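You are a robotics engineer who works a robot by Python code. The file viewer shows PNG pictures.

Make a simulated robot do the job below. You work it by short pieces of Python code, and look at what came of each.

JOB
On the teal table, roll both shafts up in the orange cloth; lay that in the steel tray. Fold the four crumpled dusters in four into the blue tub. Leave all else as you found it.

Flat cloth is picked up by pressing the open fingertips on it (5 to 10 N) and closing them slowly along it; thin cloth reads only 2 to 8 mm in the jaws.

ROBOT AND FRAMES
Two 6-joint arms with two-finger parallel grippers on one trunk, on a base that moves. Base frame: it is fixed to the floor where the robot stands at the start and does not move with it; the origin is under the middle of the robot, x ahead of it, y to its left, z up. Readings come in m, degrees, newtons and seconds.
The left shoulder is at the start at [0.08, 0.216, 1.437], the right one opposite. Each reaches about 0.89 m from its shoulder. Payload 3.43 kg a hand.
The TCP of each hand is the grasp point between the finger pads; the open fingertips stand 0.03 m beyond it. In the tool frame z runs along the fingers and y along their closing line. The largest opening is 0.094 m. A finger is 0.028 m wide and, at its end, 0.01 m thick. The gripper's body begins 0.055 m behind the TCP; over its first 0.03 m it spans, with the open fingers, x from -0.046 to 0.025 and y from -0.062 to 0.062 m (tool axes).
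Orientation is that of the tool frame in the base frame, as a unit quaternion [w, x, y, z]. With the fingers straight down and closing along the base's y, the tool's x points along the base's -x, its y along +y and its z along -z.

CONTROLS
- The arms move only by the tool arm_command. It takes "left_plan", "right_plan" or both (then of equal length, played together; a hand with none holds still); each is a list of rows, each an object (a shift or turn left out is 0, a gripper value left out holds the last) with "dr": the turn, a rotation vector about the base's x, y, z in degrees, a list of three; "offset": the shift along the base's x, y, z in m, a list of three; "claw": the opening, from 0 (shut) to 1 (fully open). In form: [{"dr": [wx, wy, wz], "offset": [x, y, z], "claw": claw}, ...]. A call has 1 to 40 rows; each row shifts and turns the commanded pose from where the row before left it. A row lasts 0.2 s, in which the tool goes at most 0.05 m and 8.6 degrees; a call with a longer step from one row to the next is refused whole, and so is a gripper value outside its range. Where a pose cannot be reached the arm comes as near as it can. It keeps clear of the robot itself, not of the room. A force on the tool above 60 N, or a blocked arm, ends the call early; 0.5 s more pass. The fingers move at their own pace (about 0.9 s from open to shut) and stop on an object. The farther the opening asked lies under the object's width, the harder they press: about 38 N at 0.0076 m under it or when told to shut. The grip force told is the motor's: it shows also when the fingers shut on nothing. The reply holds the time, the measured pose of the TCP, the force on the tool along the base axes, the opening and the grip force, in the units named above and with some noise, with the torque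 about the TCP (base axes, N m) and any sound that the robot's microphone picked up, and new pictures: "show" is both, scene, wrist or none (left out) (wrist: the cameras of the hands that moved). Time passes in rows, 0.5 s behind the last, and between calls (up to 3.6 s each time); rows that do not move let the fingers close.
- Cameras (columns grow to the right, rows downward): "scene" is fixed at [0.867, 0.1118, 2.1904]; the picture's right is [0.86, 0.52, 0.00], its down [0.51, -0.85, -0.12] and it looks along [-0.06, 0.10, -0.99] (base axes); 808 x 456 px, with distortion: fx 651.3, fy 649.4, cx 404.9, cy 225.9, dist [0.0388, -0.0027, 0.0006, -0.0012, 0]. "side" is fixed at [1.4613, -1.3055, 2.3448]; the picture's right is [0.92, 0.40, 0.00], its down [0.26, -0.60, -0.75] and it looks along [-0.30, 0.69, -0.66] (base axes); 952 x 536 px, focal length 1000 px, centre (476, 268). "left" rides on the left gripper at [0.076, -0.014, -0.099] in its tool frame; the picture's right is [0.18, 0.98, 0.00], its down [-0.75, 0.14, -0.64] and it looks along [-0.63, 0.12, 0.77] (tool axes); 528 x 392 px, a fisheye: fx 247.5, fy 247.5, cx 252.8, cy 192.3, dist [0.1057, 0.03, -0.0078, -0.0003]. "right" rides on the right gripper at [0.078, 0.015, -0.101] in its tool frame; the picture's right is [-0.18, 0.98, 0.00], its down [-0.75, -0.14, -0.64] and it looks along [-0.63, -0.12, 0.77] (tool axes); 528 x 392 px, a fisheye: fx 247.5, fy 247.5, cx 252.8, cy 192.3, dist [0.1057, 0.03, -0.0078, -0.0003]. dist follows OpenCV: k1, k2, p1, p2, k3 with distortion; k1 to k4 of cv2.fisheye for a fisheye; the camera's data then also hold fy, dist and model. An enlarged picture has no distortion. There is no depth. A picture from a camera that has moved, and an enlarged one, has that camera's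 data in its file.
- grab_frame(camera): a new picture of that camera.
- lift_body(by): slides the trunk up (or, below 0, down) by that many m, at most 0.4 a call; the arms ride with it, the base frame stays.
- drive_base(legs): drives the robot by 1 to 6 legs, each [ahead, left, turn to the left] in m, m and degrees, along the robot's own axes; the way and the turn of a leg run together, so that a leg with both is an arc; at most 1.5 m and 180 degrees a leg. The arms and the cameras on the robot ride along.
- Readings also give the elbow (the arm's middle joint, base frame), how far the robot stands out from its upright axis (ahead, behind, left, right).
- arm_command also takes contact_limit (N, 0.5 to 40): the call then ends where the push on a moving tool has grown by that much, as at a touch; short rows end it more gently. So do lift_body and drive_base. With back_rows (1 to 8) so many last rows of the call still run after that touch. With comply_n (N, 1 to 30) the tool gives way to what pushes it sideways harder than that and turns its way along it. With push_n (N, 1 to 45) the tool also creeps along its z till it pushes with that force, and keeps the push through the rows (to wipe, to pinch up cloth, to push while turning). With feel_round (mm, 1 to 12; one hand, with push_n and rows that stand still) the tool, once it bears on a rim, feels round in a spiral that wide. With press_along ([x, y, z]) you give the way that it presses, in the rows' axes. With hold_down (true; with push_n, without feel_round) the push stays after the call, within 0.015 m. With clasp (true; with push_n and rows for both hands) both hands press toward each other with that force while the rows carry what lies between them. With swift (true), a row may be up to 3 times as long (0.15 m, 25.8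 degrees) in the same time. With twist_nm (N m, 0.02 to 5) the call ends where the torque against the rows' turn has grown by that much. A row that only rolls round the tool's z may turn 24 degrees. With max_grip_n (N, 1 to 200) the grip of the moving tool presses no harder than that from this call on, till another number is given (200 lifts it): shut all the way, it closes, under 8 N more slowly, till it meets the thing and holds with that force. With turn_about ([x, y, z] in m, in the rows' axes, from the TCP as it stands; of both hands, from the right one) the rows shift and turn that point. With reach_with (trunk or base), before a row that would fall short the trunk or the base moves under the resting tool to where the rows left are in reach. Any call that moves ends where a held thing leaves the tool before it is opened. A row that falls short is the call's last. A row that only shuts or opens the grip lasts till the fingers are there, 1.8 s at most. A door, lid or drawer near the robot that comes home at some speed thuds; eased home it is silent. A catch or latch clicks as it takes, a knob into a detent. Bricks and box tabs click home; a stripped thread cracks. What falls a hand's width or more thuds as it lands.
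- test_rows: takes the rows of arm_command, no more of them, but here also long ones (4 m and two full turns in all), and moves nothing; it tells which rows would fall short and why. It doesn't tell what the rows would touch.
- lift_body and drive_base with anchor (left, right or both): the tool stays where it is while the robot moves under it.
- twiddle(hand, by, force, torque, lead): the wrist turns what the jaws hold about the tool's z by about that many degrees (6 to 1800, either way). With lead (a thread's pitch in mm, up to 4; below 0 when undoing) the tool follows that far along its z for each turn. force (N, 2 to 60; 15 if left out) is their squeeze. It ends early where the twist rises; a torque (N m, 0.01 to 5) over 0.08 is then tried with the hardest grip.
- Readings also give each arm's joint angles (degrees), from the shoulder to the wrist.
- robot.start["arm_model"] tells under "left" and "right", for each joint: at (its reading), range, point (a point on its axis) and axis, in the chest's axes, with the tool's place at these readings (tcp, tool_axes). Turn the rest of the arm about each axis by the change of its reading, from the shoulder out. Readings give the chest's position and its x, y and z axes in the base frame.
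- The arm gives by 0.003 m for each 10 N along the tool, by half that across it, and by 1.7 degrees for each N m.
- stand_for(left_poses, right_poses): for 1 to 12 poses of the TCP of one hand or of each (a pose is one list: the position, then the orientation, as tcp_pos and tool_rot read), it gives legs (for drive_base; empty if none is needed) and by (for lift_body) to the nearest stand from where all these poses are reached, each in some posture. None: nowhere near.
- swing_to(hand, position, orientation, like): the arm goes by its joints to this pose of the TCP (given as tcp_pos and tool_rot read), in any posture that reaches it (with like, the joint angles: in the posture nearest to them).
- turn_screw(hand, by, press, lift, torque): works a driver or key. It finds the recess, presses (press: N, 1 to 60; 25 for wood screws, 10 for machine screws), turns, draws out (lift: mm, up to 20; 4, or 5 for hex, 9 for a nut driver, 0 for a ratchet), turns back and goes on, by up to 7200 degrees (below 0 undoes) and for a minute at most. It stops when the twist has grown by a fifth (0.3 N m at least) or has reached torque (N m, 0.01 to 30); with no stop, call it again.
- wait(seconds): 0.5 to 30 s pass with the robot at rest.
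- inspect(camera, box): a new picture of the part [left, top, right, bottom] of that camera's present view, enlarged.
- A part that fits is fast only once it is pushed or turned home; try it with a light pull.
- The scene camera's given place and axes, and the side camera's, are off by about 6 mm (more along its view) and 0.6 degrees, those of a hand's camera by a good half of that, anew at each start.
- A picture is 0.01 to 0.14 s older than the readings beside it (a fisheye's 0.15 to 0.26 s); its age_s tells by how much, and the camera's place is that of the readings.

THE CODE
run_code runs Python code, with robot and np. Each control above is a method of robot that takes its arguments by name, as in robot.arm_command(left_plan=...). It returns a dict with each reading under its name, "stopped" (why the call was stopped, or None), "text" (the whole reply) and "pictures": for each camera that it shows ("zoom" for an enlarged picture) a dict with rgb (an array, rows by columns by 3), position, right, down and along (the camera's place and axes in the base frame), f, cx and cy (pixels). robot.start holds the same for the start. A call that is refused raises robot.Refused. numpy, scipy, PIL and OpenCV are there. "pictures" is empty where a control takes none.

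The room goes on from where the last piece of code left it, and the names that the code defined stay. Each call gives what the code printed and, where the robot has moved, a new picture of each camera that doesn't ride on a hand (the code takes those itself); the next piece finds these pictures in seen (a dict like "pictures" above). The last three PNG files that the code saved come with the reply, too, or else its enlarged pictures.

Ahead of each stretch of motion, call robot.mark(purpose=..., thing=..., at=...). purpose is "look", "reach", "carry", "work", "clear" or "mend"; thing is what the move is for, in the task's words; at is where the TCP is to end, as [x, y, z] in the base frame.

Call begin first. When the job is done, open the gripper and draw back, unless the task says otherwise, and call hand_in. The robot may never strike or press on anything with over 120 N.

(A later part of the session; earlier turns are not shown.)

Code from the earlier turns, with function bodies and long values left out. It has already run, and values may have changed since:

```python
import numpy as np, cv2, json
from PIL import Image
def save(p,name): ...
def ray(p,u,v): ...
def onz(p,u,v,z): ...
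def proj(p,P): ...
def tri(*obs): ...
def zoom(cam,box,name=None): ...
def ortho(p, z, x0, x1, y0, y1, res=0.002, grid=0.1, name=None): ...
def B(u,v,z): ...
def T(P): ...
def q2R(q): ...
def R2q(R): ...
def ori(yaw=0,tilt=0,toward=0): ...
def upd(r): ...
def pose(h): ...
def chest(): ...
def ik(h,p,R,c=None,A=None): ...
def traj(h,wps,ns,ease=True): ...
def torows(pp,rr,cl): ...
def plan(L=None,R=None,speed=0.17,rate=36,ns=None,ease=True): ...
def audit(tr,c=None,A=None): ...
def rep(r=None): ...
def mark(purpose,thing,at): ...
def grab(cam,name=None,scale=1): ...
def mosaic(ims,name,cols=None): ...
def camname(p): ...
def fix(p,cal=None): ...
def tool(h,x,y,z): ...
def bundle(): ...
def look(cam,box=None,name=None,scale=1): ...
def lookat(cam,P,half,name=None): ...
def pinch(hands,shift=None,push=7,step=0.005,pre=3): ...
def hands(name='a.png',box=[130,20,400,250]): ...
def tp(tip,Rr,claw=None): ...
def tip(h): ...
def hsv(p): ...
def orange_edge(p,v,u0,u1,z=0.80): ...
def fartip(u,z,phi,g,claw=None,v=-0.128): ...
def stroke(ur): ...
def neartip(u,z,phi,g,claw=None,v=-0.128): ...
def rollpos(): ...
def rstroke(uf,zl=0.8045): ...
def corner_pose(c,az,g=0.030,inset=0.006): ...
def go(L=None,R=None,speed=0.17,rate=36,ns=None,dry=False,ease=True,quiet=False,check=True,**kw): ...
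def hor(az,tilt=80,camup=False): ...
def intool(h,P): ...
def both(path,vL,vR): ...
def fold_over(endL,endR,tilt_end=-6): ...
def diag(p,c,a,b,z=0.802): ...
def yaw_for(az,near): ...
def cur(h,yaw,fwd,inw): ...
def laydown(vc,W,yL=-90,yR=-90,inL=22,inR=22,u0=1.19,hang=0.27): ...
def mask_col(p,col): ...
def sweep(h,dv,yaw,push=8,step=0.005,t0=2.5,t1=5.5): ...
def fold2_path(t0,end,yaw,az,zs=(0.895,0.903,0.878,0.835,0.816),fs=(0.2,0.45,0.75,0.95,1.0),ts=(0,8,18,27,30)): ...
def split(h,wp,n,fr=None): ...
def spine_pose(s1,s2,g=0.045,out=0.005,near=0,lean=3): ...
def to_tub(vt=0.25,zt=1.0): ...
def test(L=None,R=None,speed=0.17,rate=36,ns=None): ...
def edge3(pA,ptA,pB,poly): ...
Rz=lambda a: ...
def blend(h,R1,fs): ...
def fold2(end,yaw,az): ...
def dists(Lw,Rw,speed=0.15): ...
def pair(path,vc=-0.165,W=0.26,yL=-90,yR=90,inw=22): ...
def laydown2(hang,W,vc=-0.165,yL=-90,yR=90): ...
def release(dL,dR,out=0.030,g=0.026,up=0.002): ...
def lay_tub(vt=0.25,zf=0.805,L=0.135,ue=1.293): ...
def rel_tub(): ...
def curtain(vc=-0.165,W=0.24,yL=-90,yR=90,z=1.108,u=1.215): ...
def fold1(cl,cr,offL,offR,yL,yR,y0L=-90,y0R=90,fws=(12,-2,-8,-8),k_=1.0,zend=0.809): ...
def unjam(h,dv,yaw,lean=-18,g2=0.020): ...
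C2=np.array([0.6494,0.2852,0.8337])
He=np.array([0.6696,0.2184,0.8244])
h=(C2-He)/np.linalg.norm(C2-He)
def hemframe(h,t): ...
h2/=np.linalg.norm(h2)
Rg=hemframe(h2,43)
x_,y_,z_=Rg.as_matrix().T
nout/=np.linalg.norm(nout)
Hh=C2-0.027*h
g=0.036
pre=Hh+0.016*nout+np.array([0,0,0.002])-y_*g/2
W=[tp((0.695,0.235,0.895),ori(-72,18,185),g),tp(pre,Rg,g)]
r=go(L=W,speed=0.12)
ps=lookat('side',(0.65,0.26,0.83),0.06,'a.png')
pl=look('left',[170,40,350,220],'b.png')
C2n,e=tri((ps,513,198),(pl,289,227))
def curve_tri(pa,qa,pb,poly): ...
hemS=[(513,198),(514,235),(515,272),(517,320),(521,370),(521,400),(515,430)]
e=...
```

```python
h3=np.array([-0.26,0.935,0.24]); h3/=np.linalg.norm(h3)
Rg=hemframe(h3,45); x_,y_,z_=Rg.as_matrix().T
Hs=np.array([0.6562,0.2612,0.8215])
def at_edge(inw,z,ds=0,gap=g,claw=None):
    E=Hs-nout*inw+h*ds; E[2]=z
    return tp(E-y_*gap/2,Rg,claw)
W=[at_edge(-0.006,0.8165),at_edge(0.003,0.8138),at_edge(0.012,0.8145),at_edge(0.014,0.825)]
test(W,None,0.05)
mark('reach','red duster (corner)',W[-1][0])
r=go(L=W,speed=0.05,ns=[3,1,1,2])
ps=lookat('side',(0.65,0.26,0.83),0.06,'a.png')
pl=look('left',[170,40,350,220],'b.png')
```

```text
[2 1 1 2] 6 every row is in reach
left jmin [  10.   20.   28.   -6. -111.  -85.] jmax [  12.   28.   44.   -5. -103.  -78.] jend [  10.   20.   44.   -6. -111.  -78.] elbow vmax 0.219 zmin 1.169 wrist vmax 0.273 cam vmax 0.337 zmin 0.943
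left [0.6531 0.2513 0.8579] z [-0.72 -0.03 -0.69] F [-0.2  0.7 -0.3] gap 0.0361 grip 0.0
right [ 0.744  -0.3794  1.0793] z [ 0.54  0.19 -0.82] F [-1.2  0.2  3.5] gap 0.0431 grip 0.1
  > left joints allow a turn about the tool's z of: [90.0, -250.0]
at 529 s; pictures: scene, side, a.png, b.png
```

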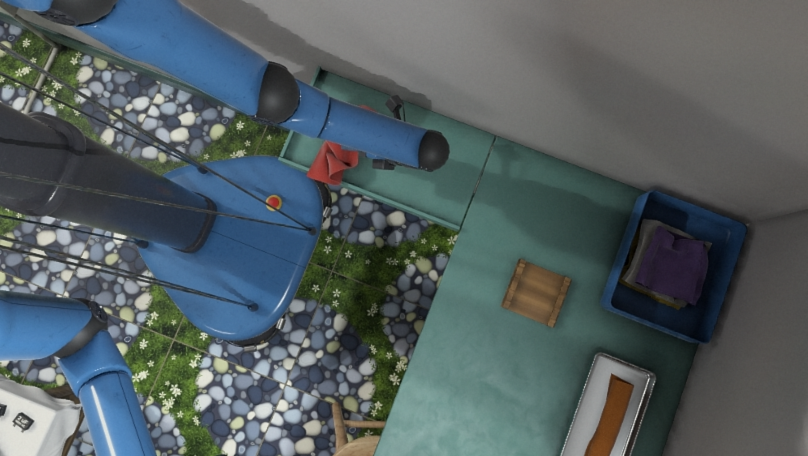

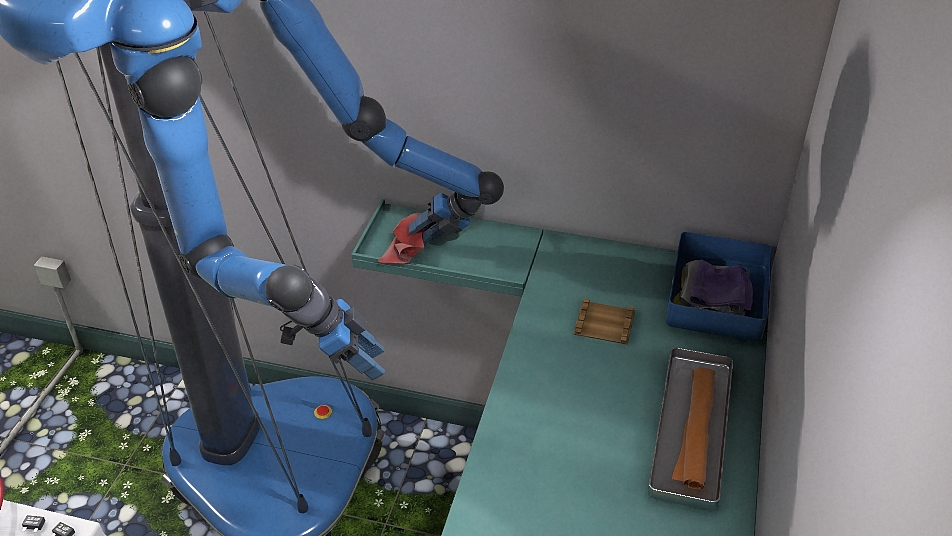

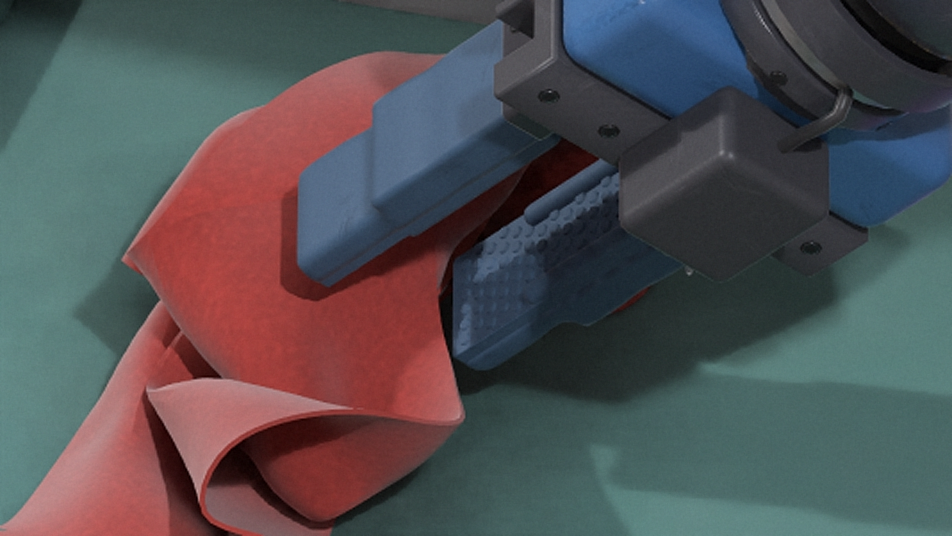

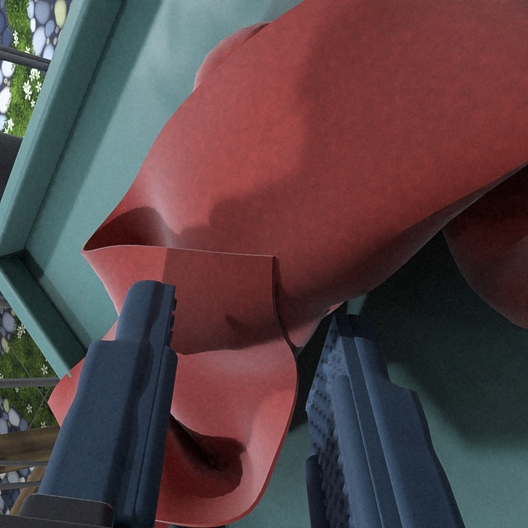

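```python
pl=look('left',[190,90,340,240],'b.png')
ps=lookat('side',(0.635,0.26,0.83),0.045,'a.png')
pc=lookat('scene',(0.635,0.25,0.83),0.07,'c.png')
print(tip('left'), tip('left')+y_*0.018, tip('left')-y_*0.018)
```

```text
[0.6313 0.2505 0.8373] [0.6428 0.2568 0.8249] [0.6199 0.2441 0.8496]
at 529 s; pictures: b.png, a.png, c.png
```

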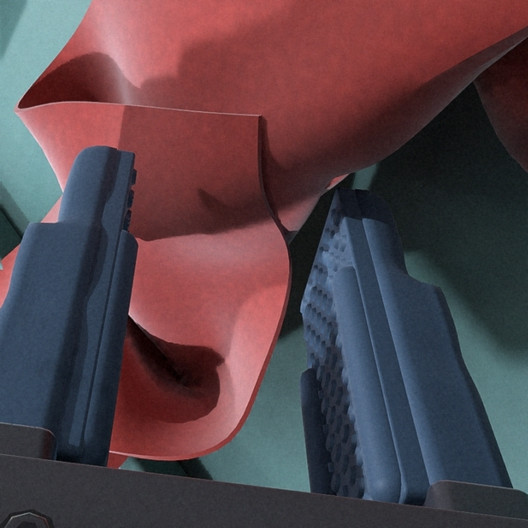

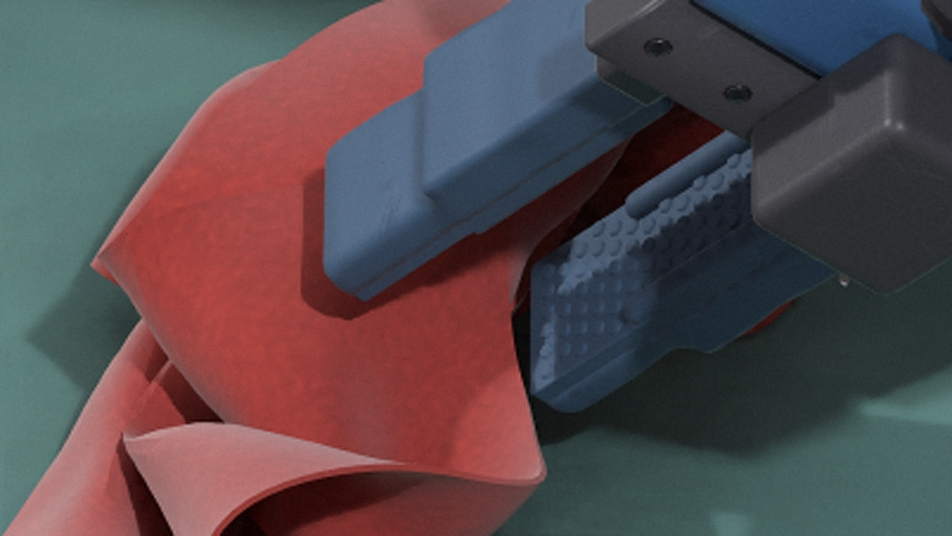

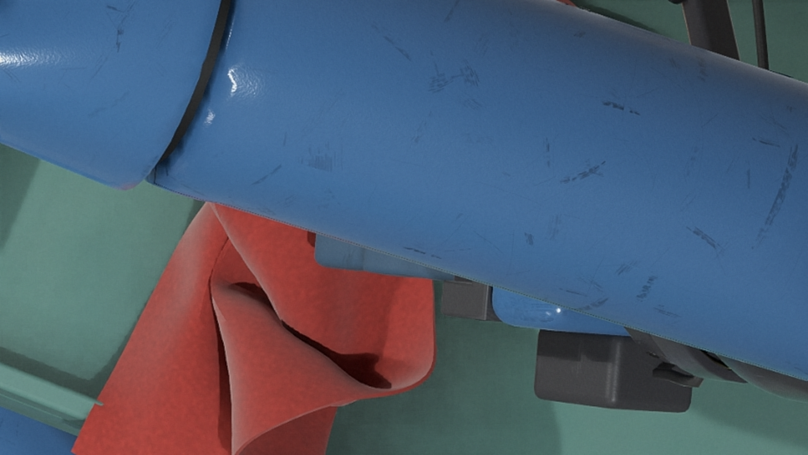

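```python
F,e=tri((pl,17,107),(ps,92,264)); print('left fold',F,e)
He2,e=tri((pl,218,450),(ps,543,478),(pc,428,374)); print('hem end',He2,e)
o,d=ray(pl,261,116)
for z in (0.825,0.83,0.835,0.84,0.845):
    X=o+d*(z-o[2])/d[2]; print(X,'to hem end %.3f to fold %.3f'%(np.linalg.norm(X-He2),np.linalg.norm(X-F)),proj(ps,X)[0].round(),intool('left',X))
print('old', np.linalg.norm(C2n-He), np.linalg.norm(C2n-np.array([0.5918,0.2381,0.8556])))
for q in [(260,180),(272,215),(289,250),(288,290),(275,340),(255,400)]:
    X,e=edge3(pl,q,ps,[(505,250),(510,300),(513,345),(525,400),(540,450),(543,478)]); print(q,X,round(e,4),proj(ps,X)[0].round())
for q in [(434,285),(436,330),(434,365)]:
    print(q,edge3(pc,q,ps,[(505,250),(510,300),(513,345),(525,400),(540,450),(543,478)]),edge3(pc,q,pl,[(260,180),(272,215),(289,250),(288,290),(275,340),(255,400),(225,448)]))
im=ps['rgb'][150:400,400:650].astype(float); im=np.clip((im-im.mean((0,1)))*2+128,0,255); Image.fromarray(im.astype(np.uint8)).resize((750,750),Image.BICUBIC).save('a.png')
```

```text
left fold [0.5738 0.2336 0.8413] 0.0017488701254861933
hem end [0.6579 0.2114 0.829 ] 0.0025235336199294256
[0.6149 0.2678 0.825 ] to hem end 0.071 to fold 0.056 [384. 247.] [0.0176 0.0041 0.0498]
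[0.6179 0.2699 0.83  ] to hem end 0.071 to fold 0.058 [403. 219.] [0.02   0.0034 0.0441]
[0.621 0.272 0.835] to hem end 0.071 to fold 0.061 [423. 192.] [0.0223 0.0027 0.0384]
[0.624  0.2741 0.84  ] to hem end 0.072 to fold 0.065 [442. 164.] [0.0247 0.0019 0.0327]
[0.627  0.2762 0.845 ] to hem end 0.074 to fold 0.068 [462. 136.] [0.027  0.0012 0.027 ]
old 0.07144621229090913 0.07736376260750752
(260, 180) [0.6338 0.2639 0.8345] 0.0048 [481. 235.]
(272, 215) [0.6372 0.2612 0.8353] 0.0019 [496. 244.]
(289, 250) [0.6406 0.2569 0.8315] 0.0 [508. 280.]
(288, 290) [0.6437 0.2485 0.8267] 0.0 [512. 336.]
(275, 340) [0.6483 0.2383 0.8259] 0.0 [521. 381.]
(255, 400) [0.6541 0.226  0.8273] 0.0 [533. 425.]
(434, 285) (array([0.6484, 0.2373, 0.8286]), np.float64(8.659177504055667e-06)) (array([0.6479, 0.2379, 0.8253]), np.float64(6.958472303739222e-05))
(436, 330) (array([0.6545, 0.2242, 0.8305]), np.float64(3.955456895683725e-05)) (array([0.6537, 0.225 , 0.826 ]), np.float64(4.9942151528915464e-05))
(434, 365) (array([0.659 , 0.2128, 0.8367]), np.float64(1.1802321883254962e-05)) (array([0.6576, 0.214 , 0.8302]), np.float64(0.0003372478740681869))
at 529 s; pictures: a.png
```

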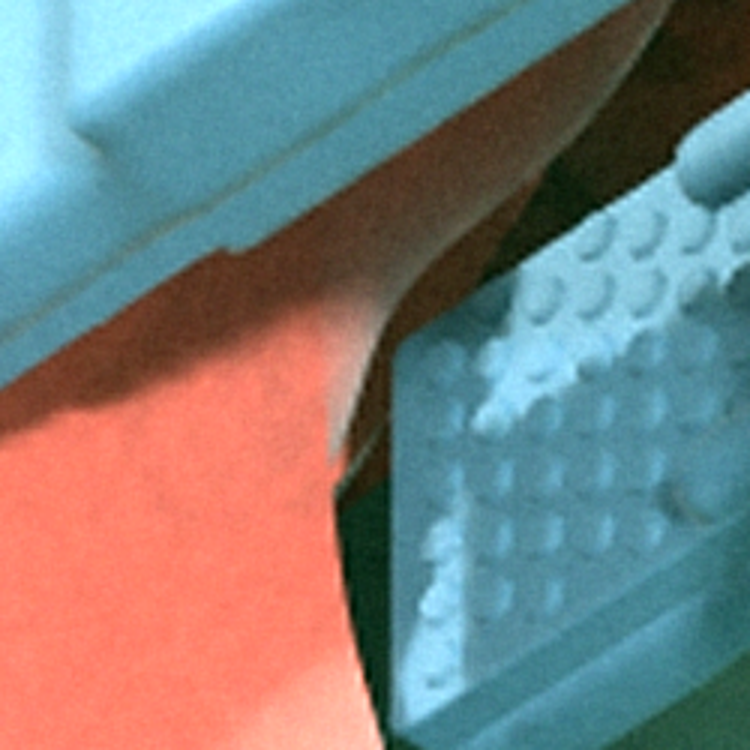

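```python
h=np.array([-0.416,0.909,0.0]); nout=np.array([h[1],-h[0],0])
h4=np.array([-0.38,0.92,0.07]); h4/=np.linalg.norm(h4)
Rg=hemframe(h4,46); x_,y_,z_=Rg.as_matrix().T
Hs=np.array([0.6478,0.2392,0.826]); g=0.05
W=[at_edge(-0.008,0.823,0.010,0.045,0.05),at_edge(-0.006,0.8145,0.001,g),at_edge(0.008,0.8135,0,g)]
for w in W: print(w[0]+0.03*z_)
test(W,None,0.05,ns=[3,2,2])
mark('mend','red duster (corner)',W[-1][0])
r=go(L=W,speed=0.05,ns=[3,2,2])
ps=lookat('side',(0.64,0.245,0.83),0.05,'a.png')
pl=look('left',[180,60,360,240],'b.png')
```

```text
[0.6369 0.2446 0.8391]
[0.6373 0.2348 0.8324]
[0.625  0.2281 0.8314]
[3 2 2] 7 every row is in reach
left jmin [  10.   18.   42.   -6. -111.  -81.] jmax [  16.   21.   47.    4. -109.  -78.] jend [  14.   18.   47.    4. -111.  -80.] elbow vmax 0.227 zmin 1.164 wrist vmax 0.299 cam vmax 0.340 zmin 0.936
left [0.6451 0.2349 0.8524] z [-0.68 -0.22 -0.69] F [1.1 0.4 1.1] gap 0.0502 grip 0.0
right [ 0.7437 -0.3794  1.0794] z [ 0.54  0.19 -0.82] F [-1.3  0.7  3.6] gap 0.0431 grip 0.0
  > left joints allow a turn about the tool's z of: [90.0, -250.0]
at 530 s; pictures: scene, side, a.png, b.png
```

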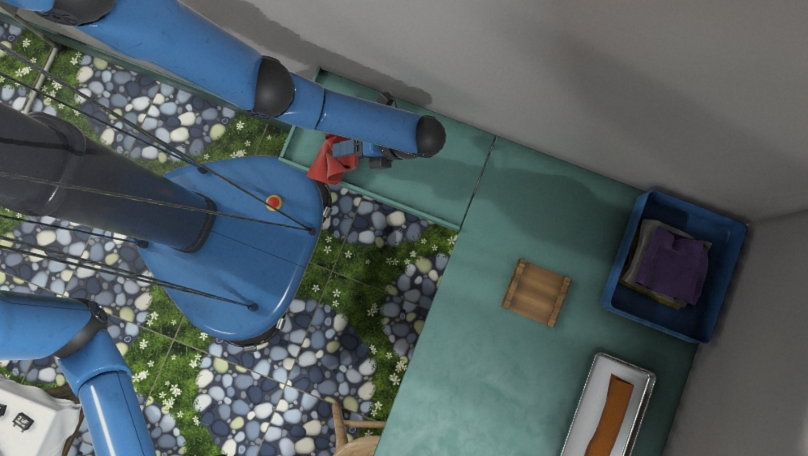

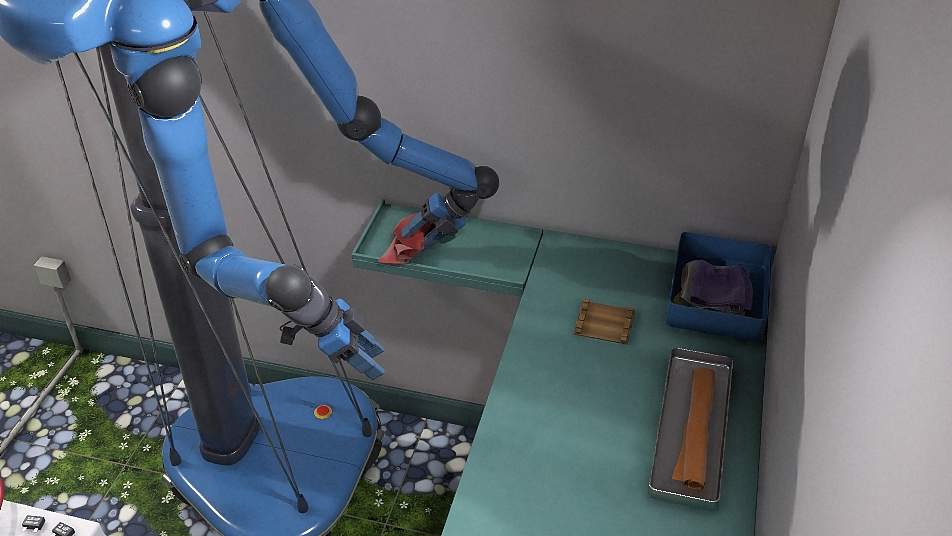

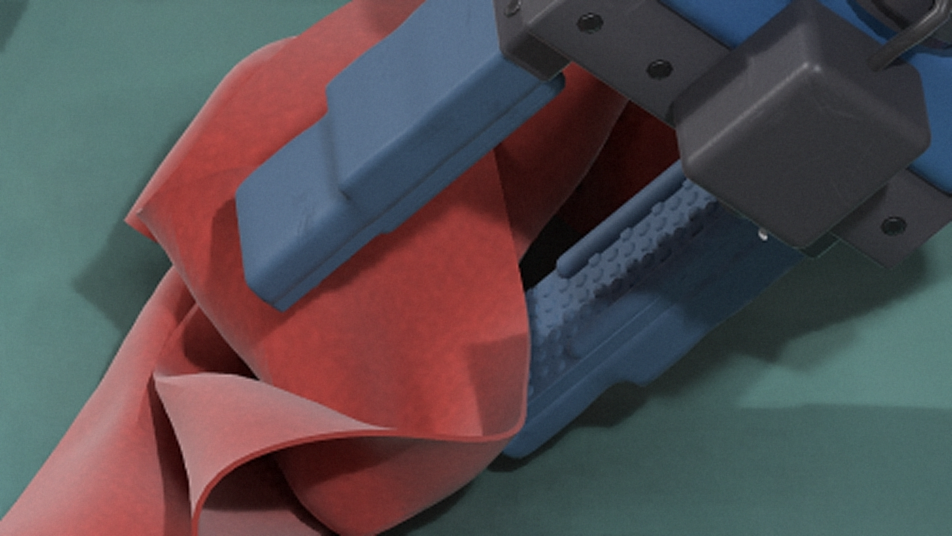

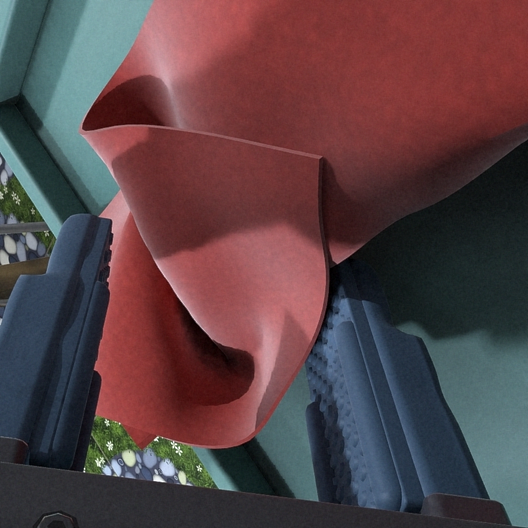

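```python
Ct,e=tri((ps,493,146),(pl,321,157)); print('tip',Ct,e,intool('left',Ct))
Bf,e=tri((ps,521,262),(pl,334,263)); print('belly',Bf,e,intool('left',Bf))
for q in [(322,200),(328,250),(327,300),(315,340),(295,380)]:
    X,e=edge3(pl,q,ps,[(493,146),(505,205),(518,262),(528,320),(529,380),(524,420),(505,438)]); print(q,X,round(e,4),intool('left',X))
```

```text
tip [0.6312 0.2754 0.8386] 0.0032864251303750245 [0.0417 0.0138 0.01  ]
belly [0.6422 0.2569 0.8265] 0.0027865548227218643 [0.0196 0.0236 0.0151]
(322, 200) [0.6348 0.2713 0.8409] 0.0007 [0.0366 0.0131 0.0068]
(328, 250) [0.6397 0.2631 0.8364] 0.0 [0.027  0.0169 0.0084]
(327, 300) [0.6452 0.2529 0.8316] 0.0001 [0.0151 0.0206 0.0103]
(315, 340) [0.6493 0.2437 0.8306] 0.0 [0.005  0.021  0.0102]
(295, 380) [0.6533 0.234  0.8322] 0.0 [-0.0053  0.0193  0.0086]
at 530 s; pictures: none, as the robot has not moved
```

```python
W=[at_edge(0.007,0.8155,0,0.034,0.030),at_edge(0.006,0.817,0,0.017,0.010),at_edge(0.005,0.8185,0,0.003,0.0),at_edge(0.005,0.8185,0,0.003,None)]
mark('reach','red duster (corner)',W[-1][0])
r=go(L=W,ns=[2,2,2,2],ease=False)
ps=lookat('side',(0.64,0.245,0.83),0.05,'a.png')
pl=look('left',[180,60,360,240],'b.png')
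```

```text
left [0.6633 0.2439 0.84  ] z [-0.68 -0.23 -0.69] F [0.2 0.9 1.4] gap 0.0029 grip 8.0
right [ 0.7441 -0.3793  1.0792] z [ 0.54  0.19 -0.82] F [-1.3  0.7  3.6] gap 0.0431 grip 0.1
  > left joints allow a turn about the tool's z of: [90.0, -250.0]
at 532 s; pictures: scene, side, a.png, b.png
```

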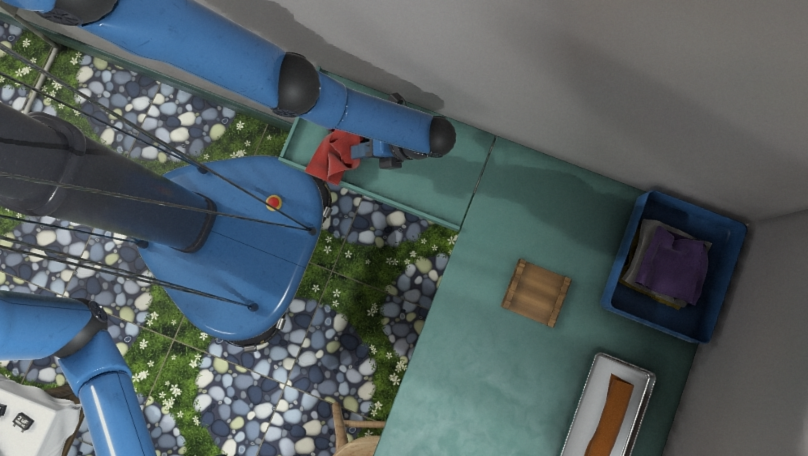

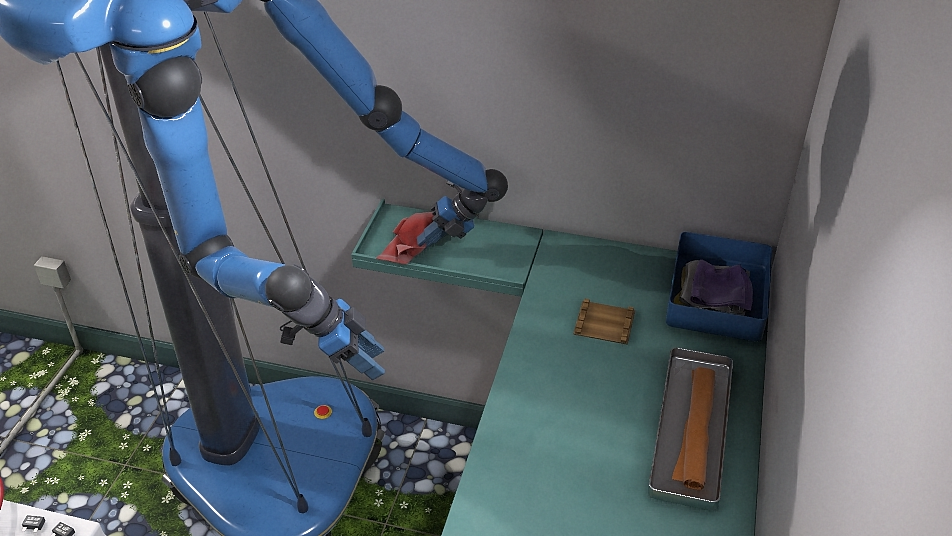

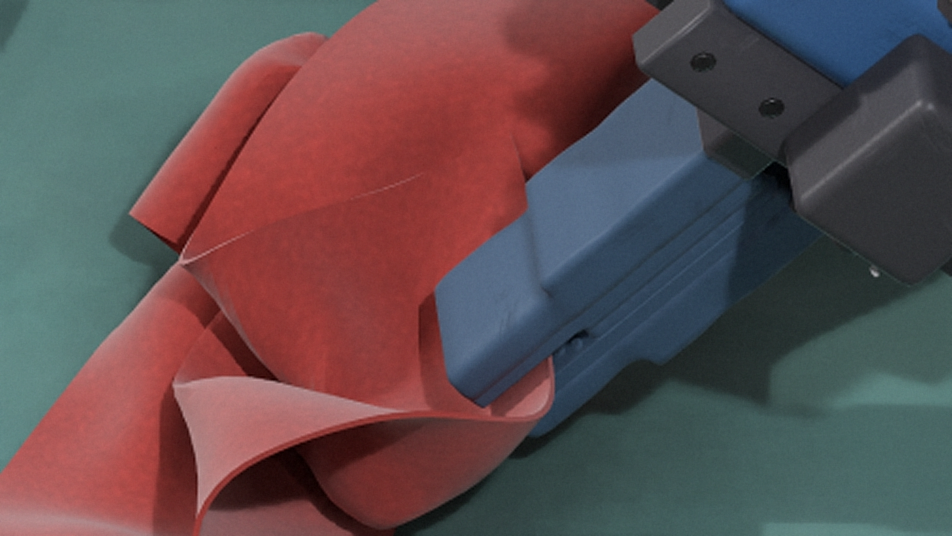

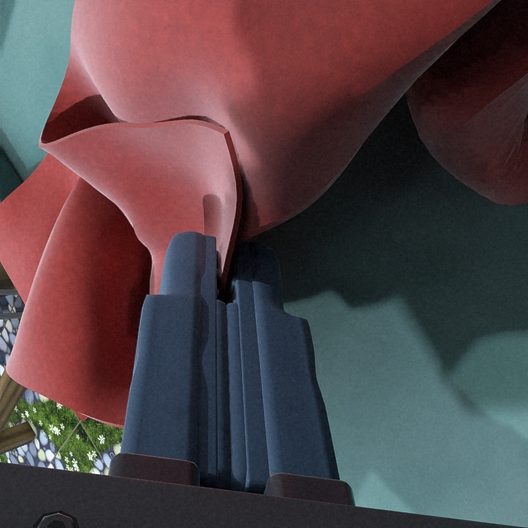

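```python
W=[tp((0.648,0.240,0.86),ori(-70,33,200)),tp((0.66,0.245,0.94),ori(-78,3,200))]
test(W,None,0.12)
mark('carry','red duster',W[-1][0])
r=go(L=W,speed=0.12)
ps=lookat('side',(0.64,0.25,0.88),0.10,'a.png')
pl=look('left',[130,20,400,250],'b.png')
```

```text
[2 5] 7 every row is in reach
left jmin [  13.   -9.   30.    0. -114.  -91.] jmax [  15.   26.  113.    3. -102.  -81.] jend [  13.   -9.  113.    0. -107.  -91.] elbow vmax 0.232 zmin 1.133 wrist vmax 0.292 cam vmax 0.333 zmin 0.924
left [0.6617 0.2459 0.9711] z [-0.05 -0.02 -1.  ] F [ 1.2 -0.7  1.4] gap 0.0029 grip 7.5
right [ 0.7435 -0.3795  1.0795] z [ 0.54  0.19 -0.82] F [-1.1  1.2  3.2] gap 0.0431 grip 0.1
  > left joints allow a turn about the tool's z of: [80.0, -260.0]
at 535 s; pictures: scene, side, a.png, b.png
```

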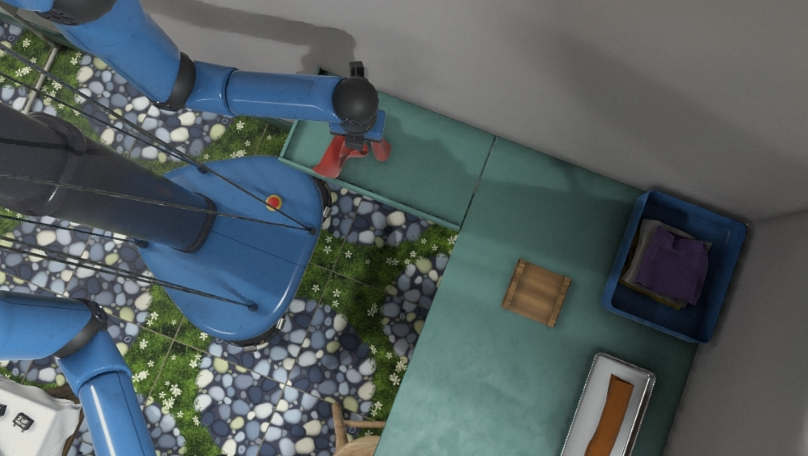

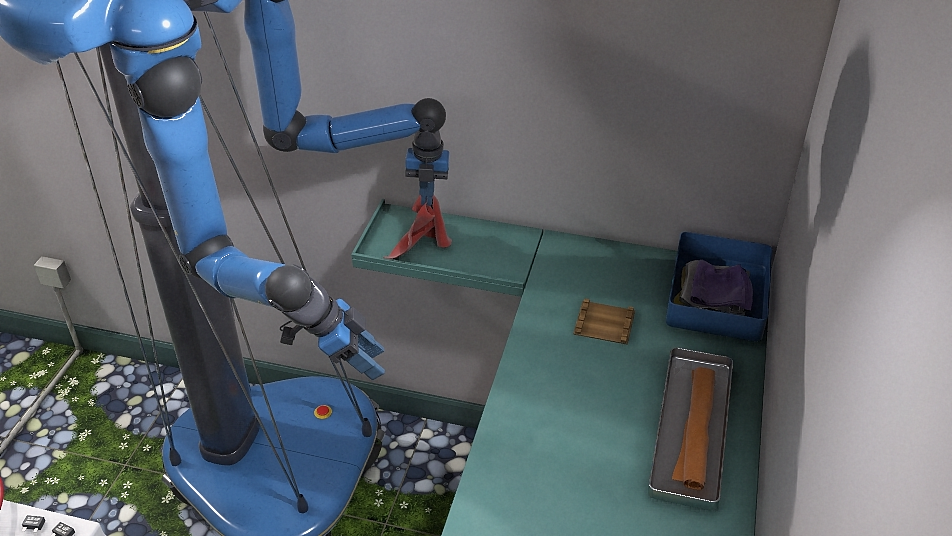

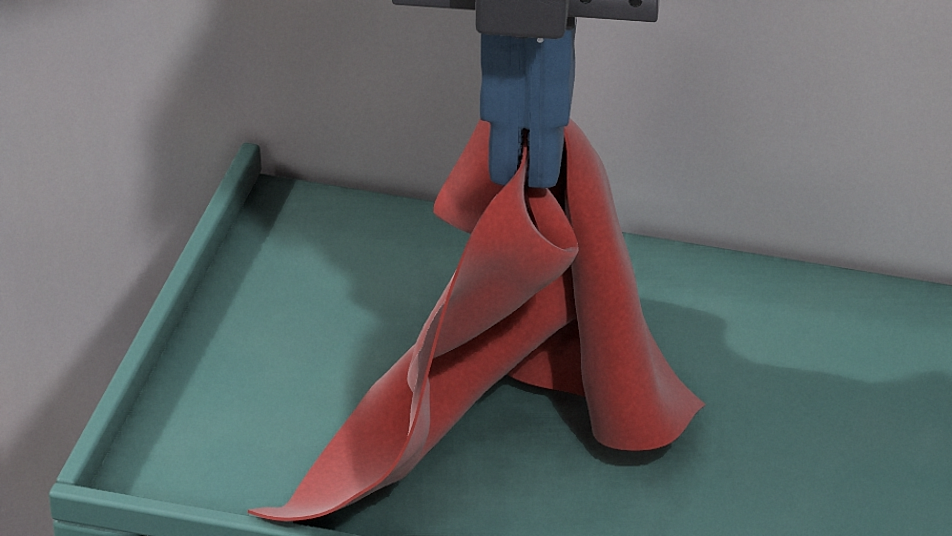

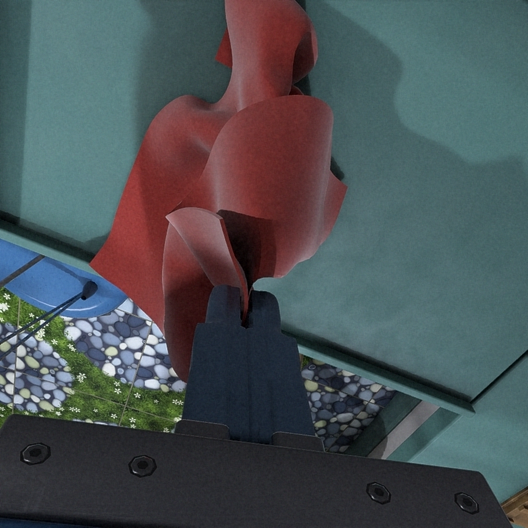

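```python
pl=look('left',[205,90,305,190],'b.png')
ps=lookat('side',(0.66,0.255,0.93),0.045,'a.png')
pc=lookat('scene',(0.66,0.25,0.88),0.10,'c.png')
```

```text
at 536 s; pictures: b.png, a.png, c.png
```

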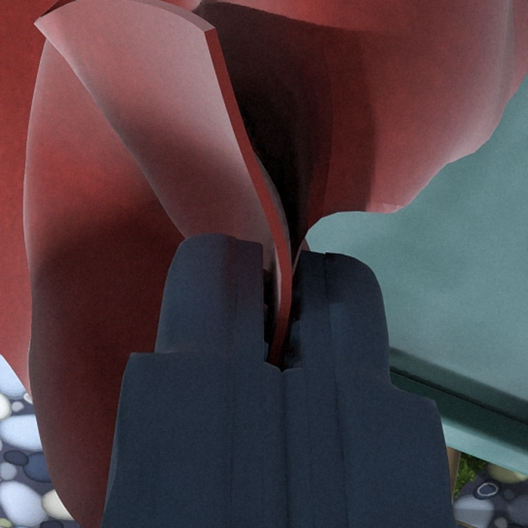

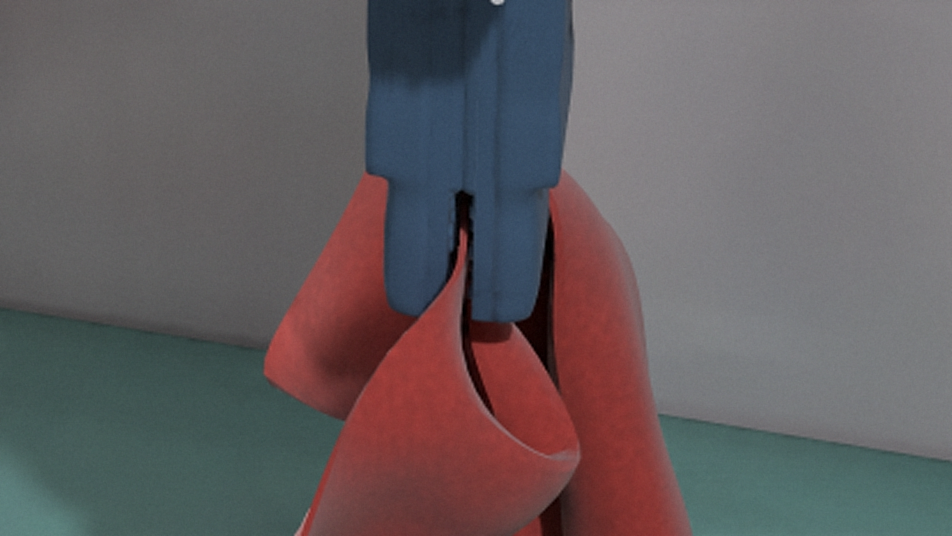

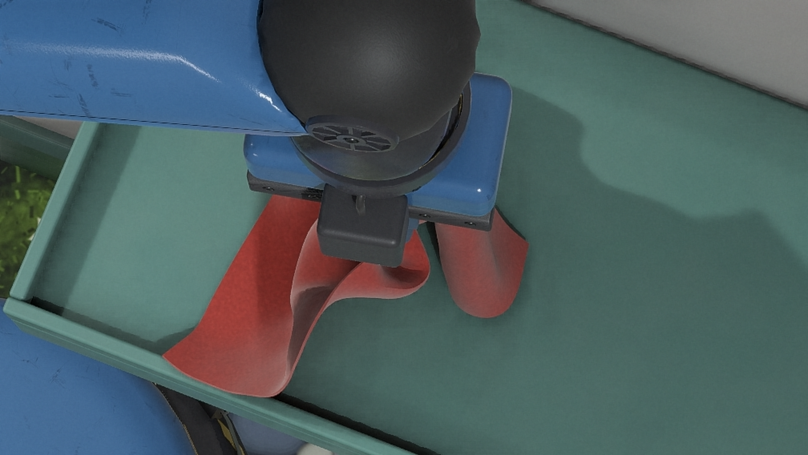

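```python
W=[tp((0.71,0.25,1.04),ori(-88,25,0)),tp((0.81,0.22,1.15),ori(-105,55,-15))]
test(W,None,0.15)
mark('carry','red duster',W[-1][0])
r=go(L=W,speed=0.15)
ps=lookat('side',(0.80,0.22,1.0),0.20,'a.png')
pl=look('left',[100,0,430,280],'b.png')
```

```text
[5 5] 10 every row is in reach
left jmin [  13.  -15.  113.    0. -107. -118.] jmax [ 20.  -8. 136.  28. -77. -91.] jend [  20.   -9.  134.   28.  -77. -118.] elbow vmax 0.180 zmin 1.133 wrist vmax 0.270 cam vmax 0.327 zmin 1.070
left [0.7859 0.2261 1.1663] z [ 0.79 -0.21 -0.58] F [ 2.5 -1.4  1.8] gap 0.0029 grip 6.9
right [ 0.7438 -0.3792  1.0794] z [ 0.54  0.19 -0.82] F [-1.   0.5  3.5] gap 0.0431 grip 0.1
  > left joints allow a turn about the tool's z of: [50.0, -290.0]
at 539 s; pictures: scene, side, a.png, b.png
```

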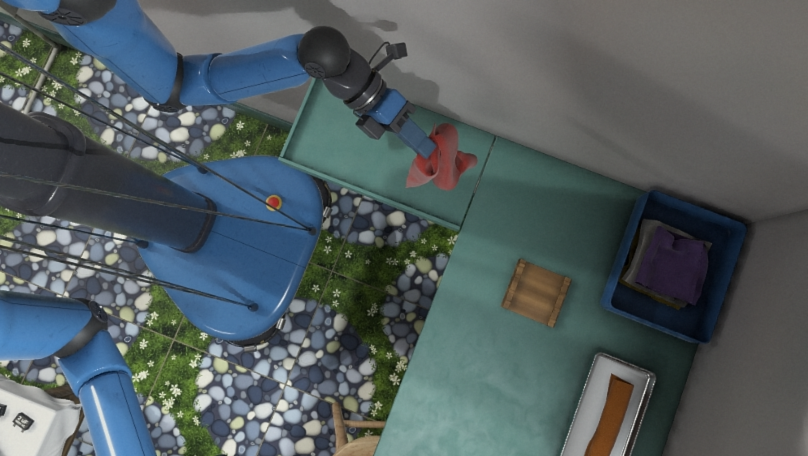

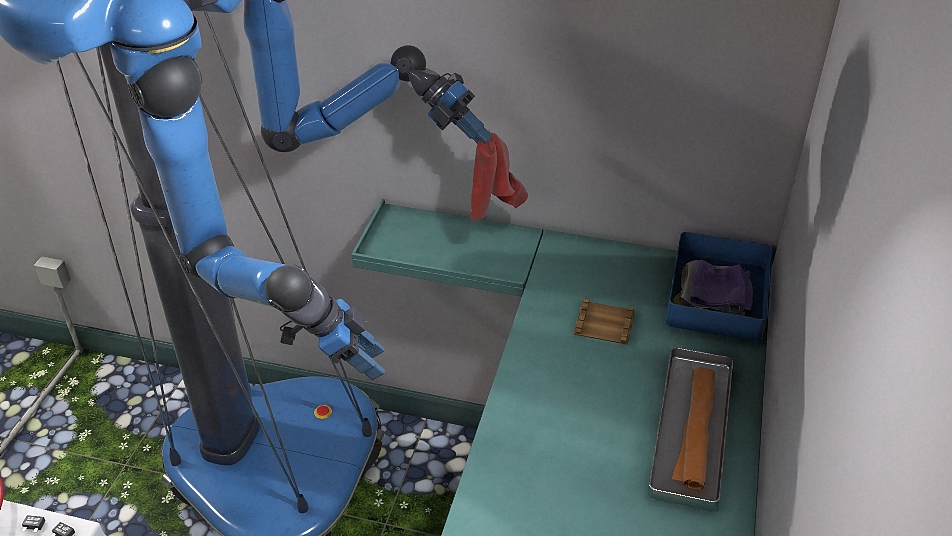

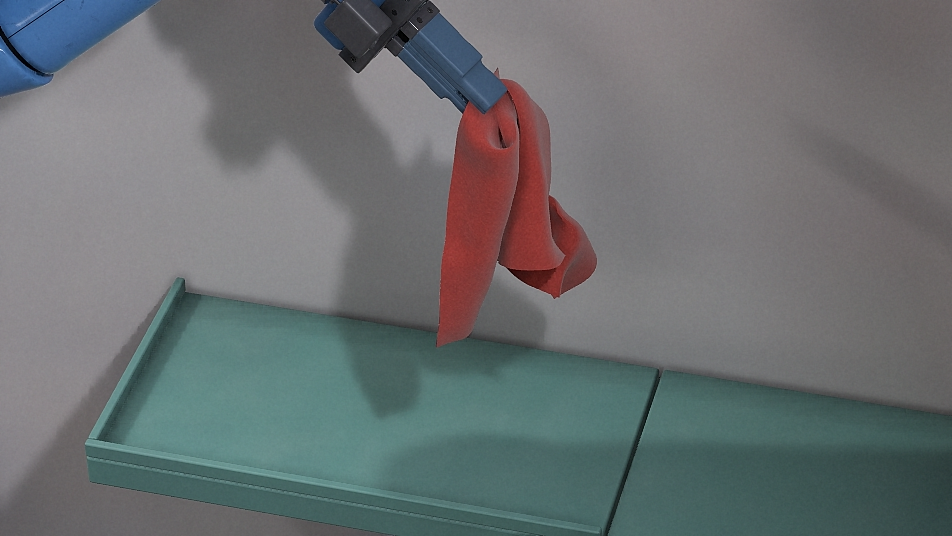

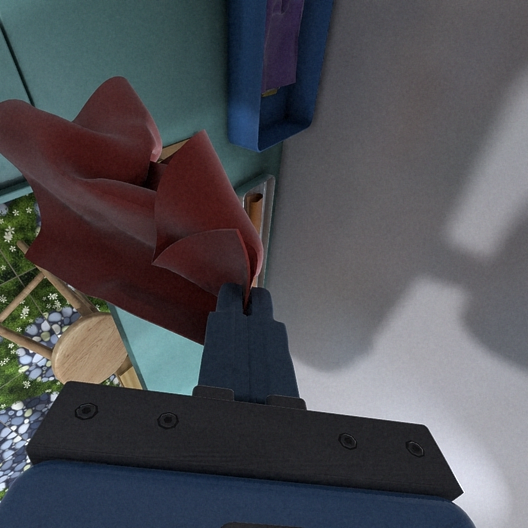

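```python
mark('carry','red duster',pose('left')[0]+np.array([0.356,0,0]))
r=upd(robot.drive_base(legs=[[0.356,0.0,0.4]])); rep(r); print(r['stopped'],r['robot x, y, heading'],T(list(r['robot x, y, heading'][:2])+[0]))
r=upd(robot.lift_body(by=-0.10,anchor='left')); rep(r); print(r['stopped'],r['chest position'])
ps=lookat('side',(1.15,0.22,1.03),0.17,'a.png')
```

```text
left [1.1406 0.2297 1.1658] z [ 0.79 -0.21 -0.58] F [ 2.9 -0.9  1.1] gap 0.0029 grip 7.7
right [ 1.1032 -0.3762  1.0789] z [ 0.54  0.19 -0.82] F [-1.9  1.6  2.8] gap 0.0431 grip 0.2
None [0.6483, 0.0697, 9.0] [ 0.6512 -0.0326  0.    ]
left [1.1398 0.2297 1.1673] z [ 0.79 -0.21 -0.58] F [ 3.  -0.8  1.4] gap 0.0029 grip 7.0
right [ 1.1021 -0.3764  0.9798] z [ 0.54  0.19 -0.82] F [-0.8  1.3  3.8] gap 0.0431 grip 0.0
None [0.6509, 0.0707, 1.3973]
at 545 s; pictures: scene, side, a.png
```

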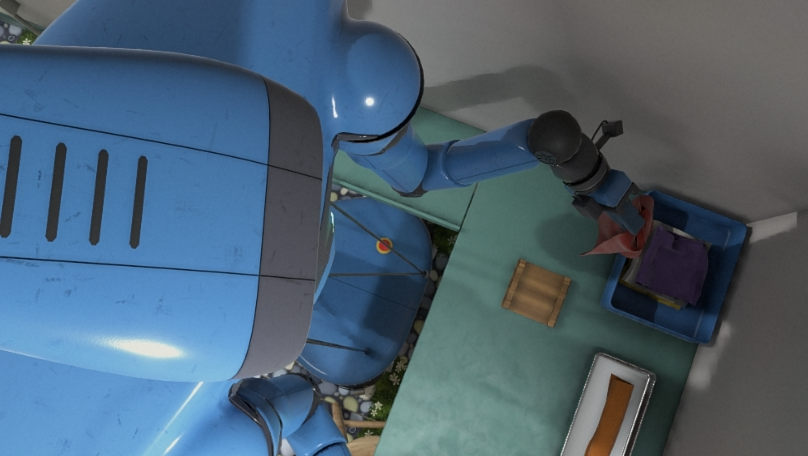

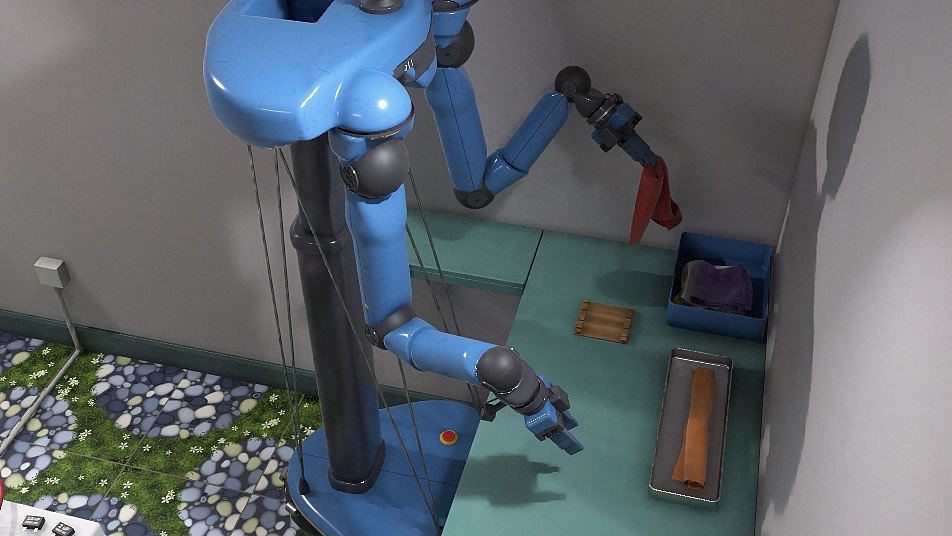

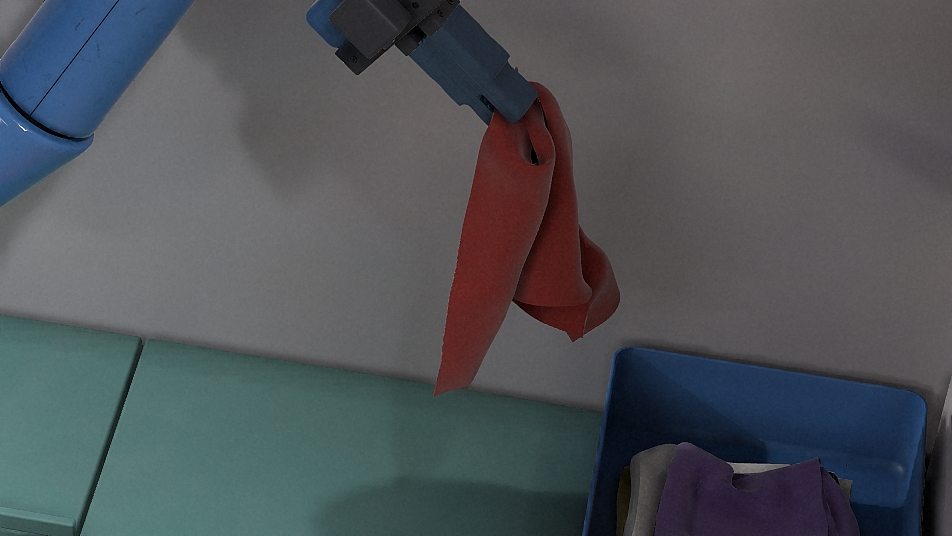

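```python
pc=lookat('scene',(1.15,0.2,1.03),0.15,'b.png')
pf=look('scene'); C1,e=tri((ps,435,396),(pf,583,253)); print(C1,e,C1-tip('left'))
d=C1-tip('left'); print('az',np.degrees(np.arctan2(d[1],d[0])))
Lw=[tp((1.19,0.11,1.175),ori(-110,63,-20)),tp((1.20,0.0,1.19),ori(-114,70,-24))]
Rw=[tp((1.10,-0.27,0.965),hor(26,52),0.042),tp((1.09,-0.14,0.975),hor(32,66),0.042)]
test(Lw,Rw,0.16)
```

```text
[1.1389 0.1868 0.9527] 0.0025903771630991844 [-0.0246 -0.0368 -0.1973]
az -123.78930435471638
[4 4] 8 right hand would fall short: row 4, 5, 6, 7, 8 (row 4: the arm would meet the robot's body; short by 0.006 m and 1.0 degrees; another posture of the arm reaches the last pose; with reach_with the robot looks for a place from which the rows are in reach)
left jmin [ -20.    3.  139.    4.  -97. -108.] jmax [ 20.   4. 145.  28. -73. -93.] jend [-20.   4. 139.   4. -73. -93.] elbow vmax 0.203 zmin 1.037 wrist vmax 0.272 cam vmax 0.326 zmin 1.213
right jmin [  2. -29. 122.  27. -94. -52.] jmax [ 33.  -4. 129.  45. -46. -46.] jend [  2. -29. 127.  45. -46. -50.] elbow vmax -0.206 zmin 1.033 wrist vmax -0.254 cam vmax -0.208 zmin 0.957
at 546 s; pictures: scene, side, b.png
```

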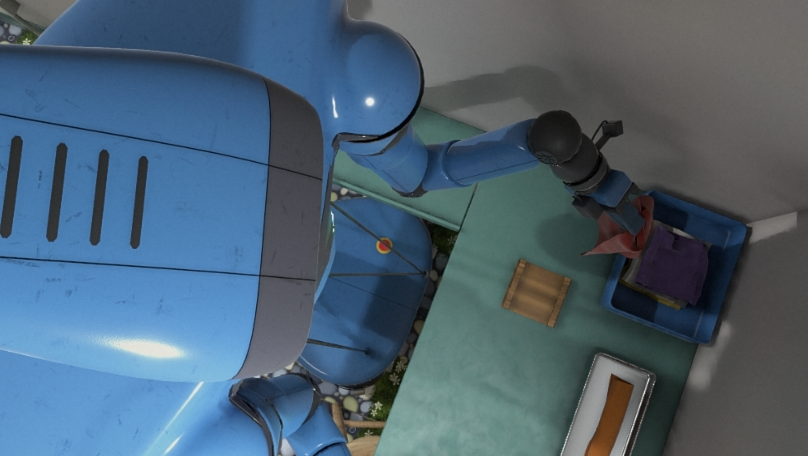

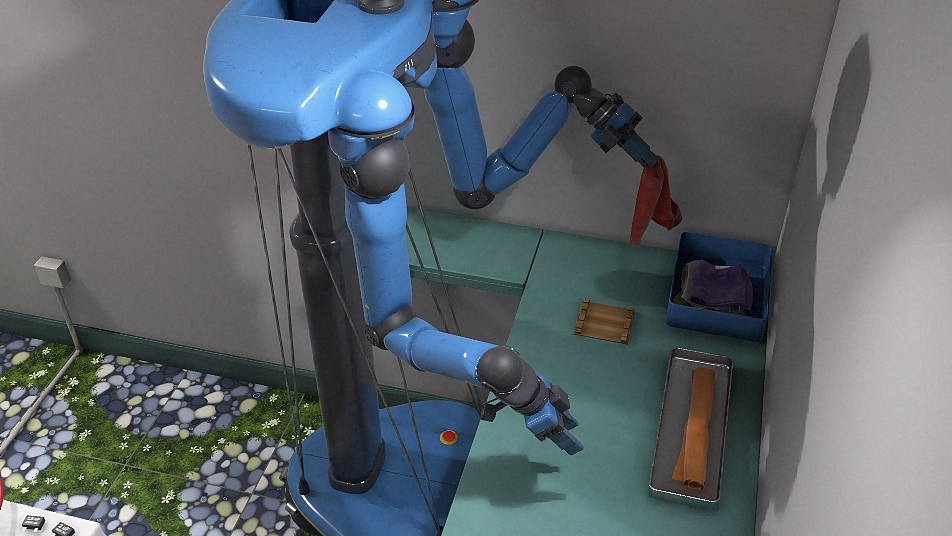

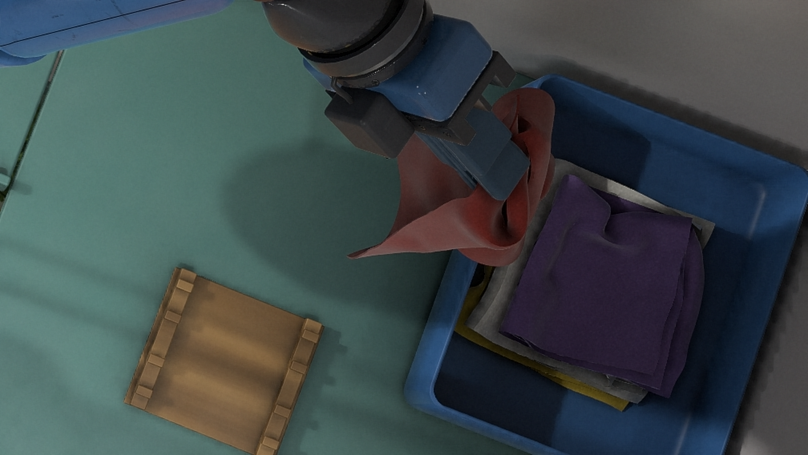

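```python
Lw=[tp((1.19,0.11,1.16),ori(-110,63,-20)),tp((1.205,-0.01,1.165),ori(-114,70,-24))]
Rw=[tp((1.125,-0.27,0.955),hor(26,52),0.042),tp((1.125,-0.15,0.955),hor(32,64),0.042)]
test(Lw,Rw,0.16)
mark('reach','red duster (second corner)',Rw[-1][0])
r=go(L=Lw,R=Rw,speed=0.16)
```

```text
[4 4] 8 every row is in reach
left jmin [ -21.    0.  136.    3.  -97. -108.] jmax [ 20.   3. 144.  28. -68. -92.] jend [-21.   2. 136.   3. -68. -92.] elbow vmax 0.203 zmin 1.035 wrist vmax 0.272 cam vmax 0.326 zmin 1.196
right jmin [  4. -23. 121.  27. -94. -51.] jmax [ 33.  -4. 124.  44. -49. -46.] jend [  4. -23. 121.  44. -49. -50.] elbow vmax -0.219 zmin 1.033 wrist vmax -0.262 cam vmax -0.218 zmin 0.942
left [1.1783 0.0012 1.1741] z [ 0.86 -0.38 -0.34] F [1.  1.6 0.9] gap 0.0029 grip 7.6
right [ 1.1024 -0.1645  0.9679] z [ 0.76  0.48 -0.44] F [-2.8  1.6  4.3] gap 0.0431 grip 0.1
  > left joints allow a turn about the tool's z of: [80.0, -260.0]
  > right joints allow a turn about the tool's z of: [220.0, -120.0]
at 548 s; pictures: scene, side
```

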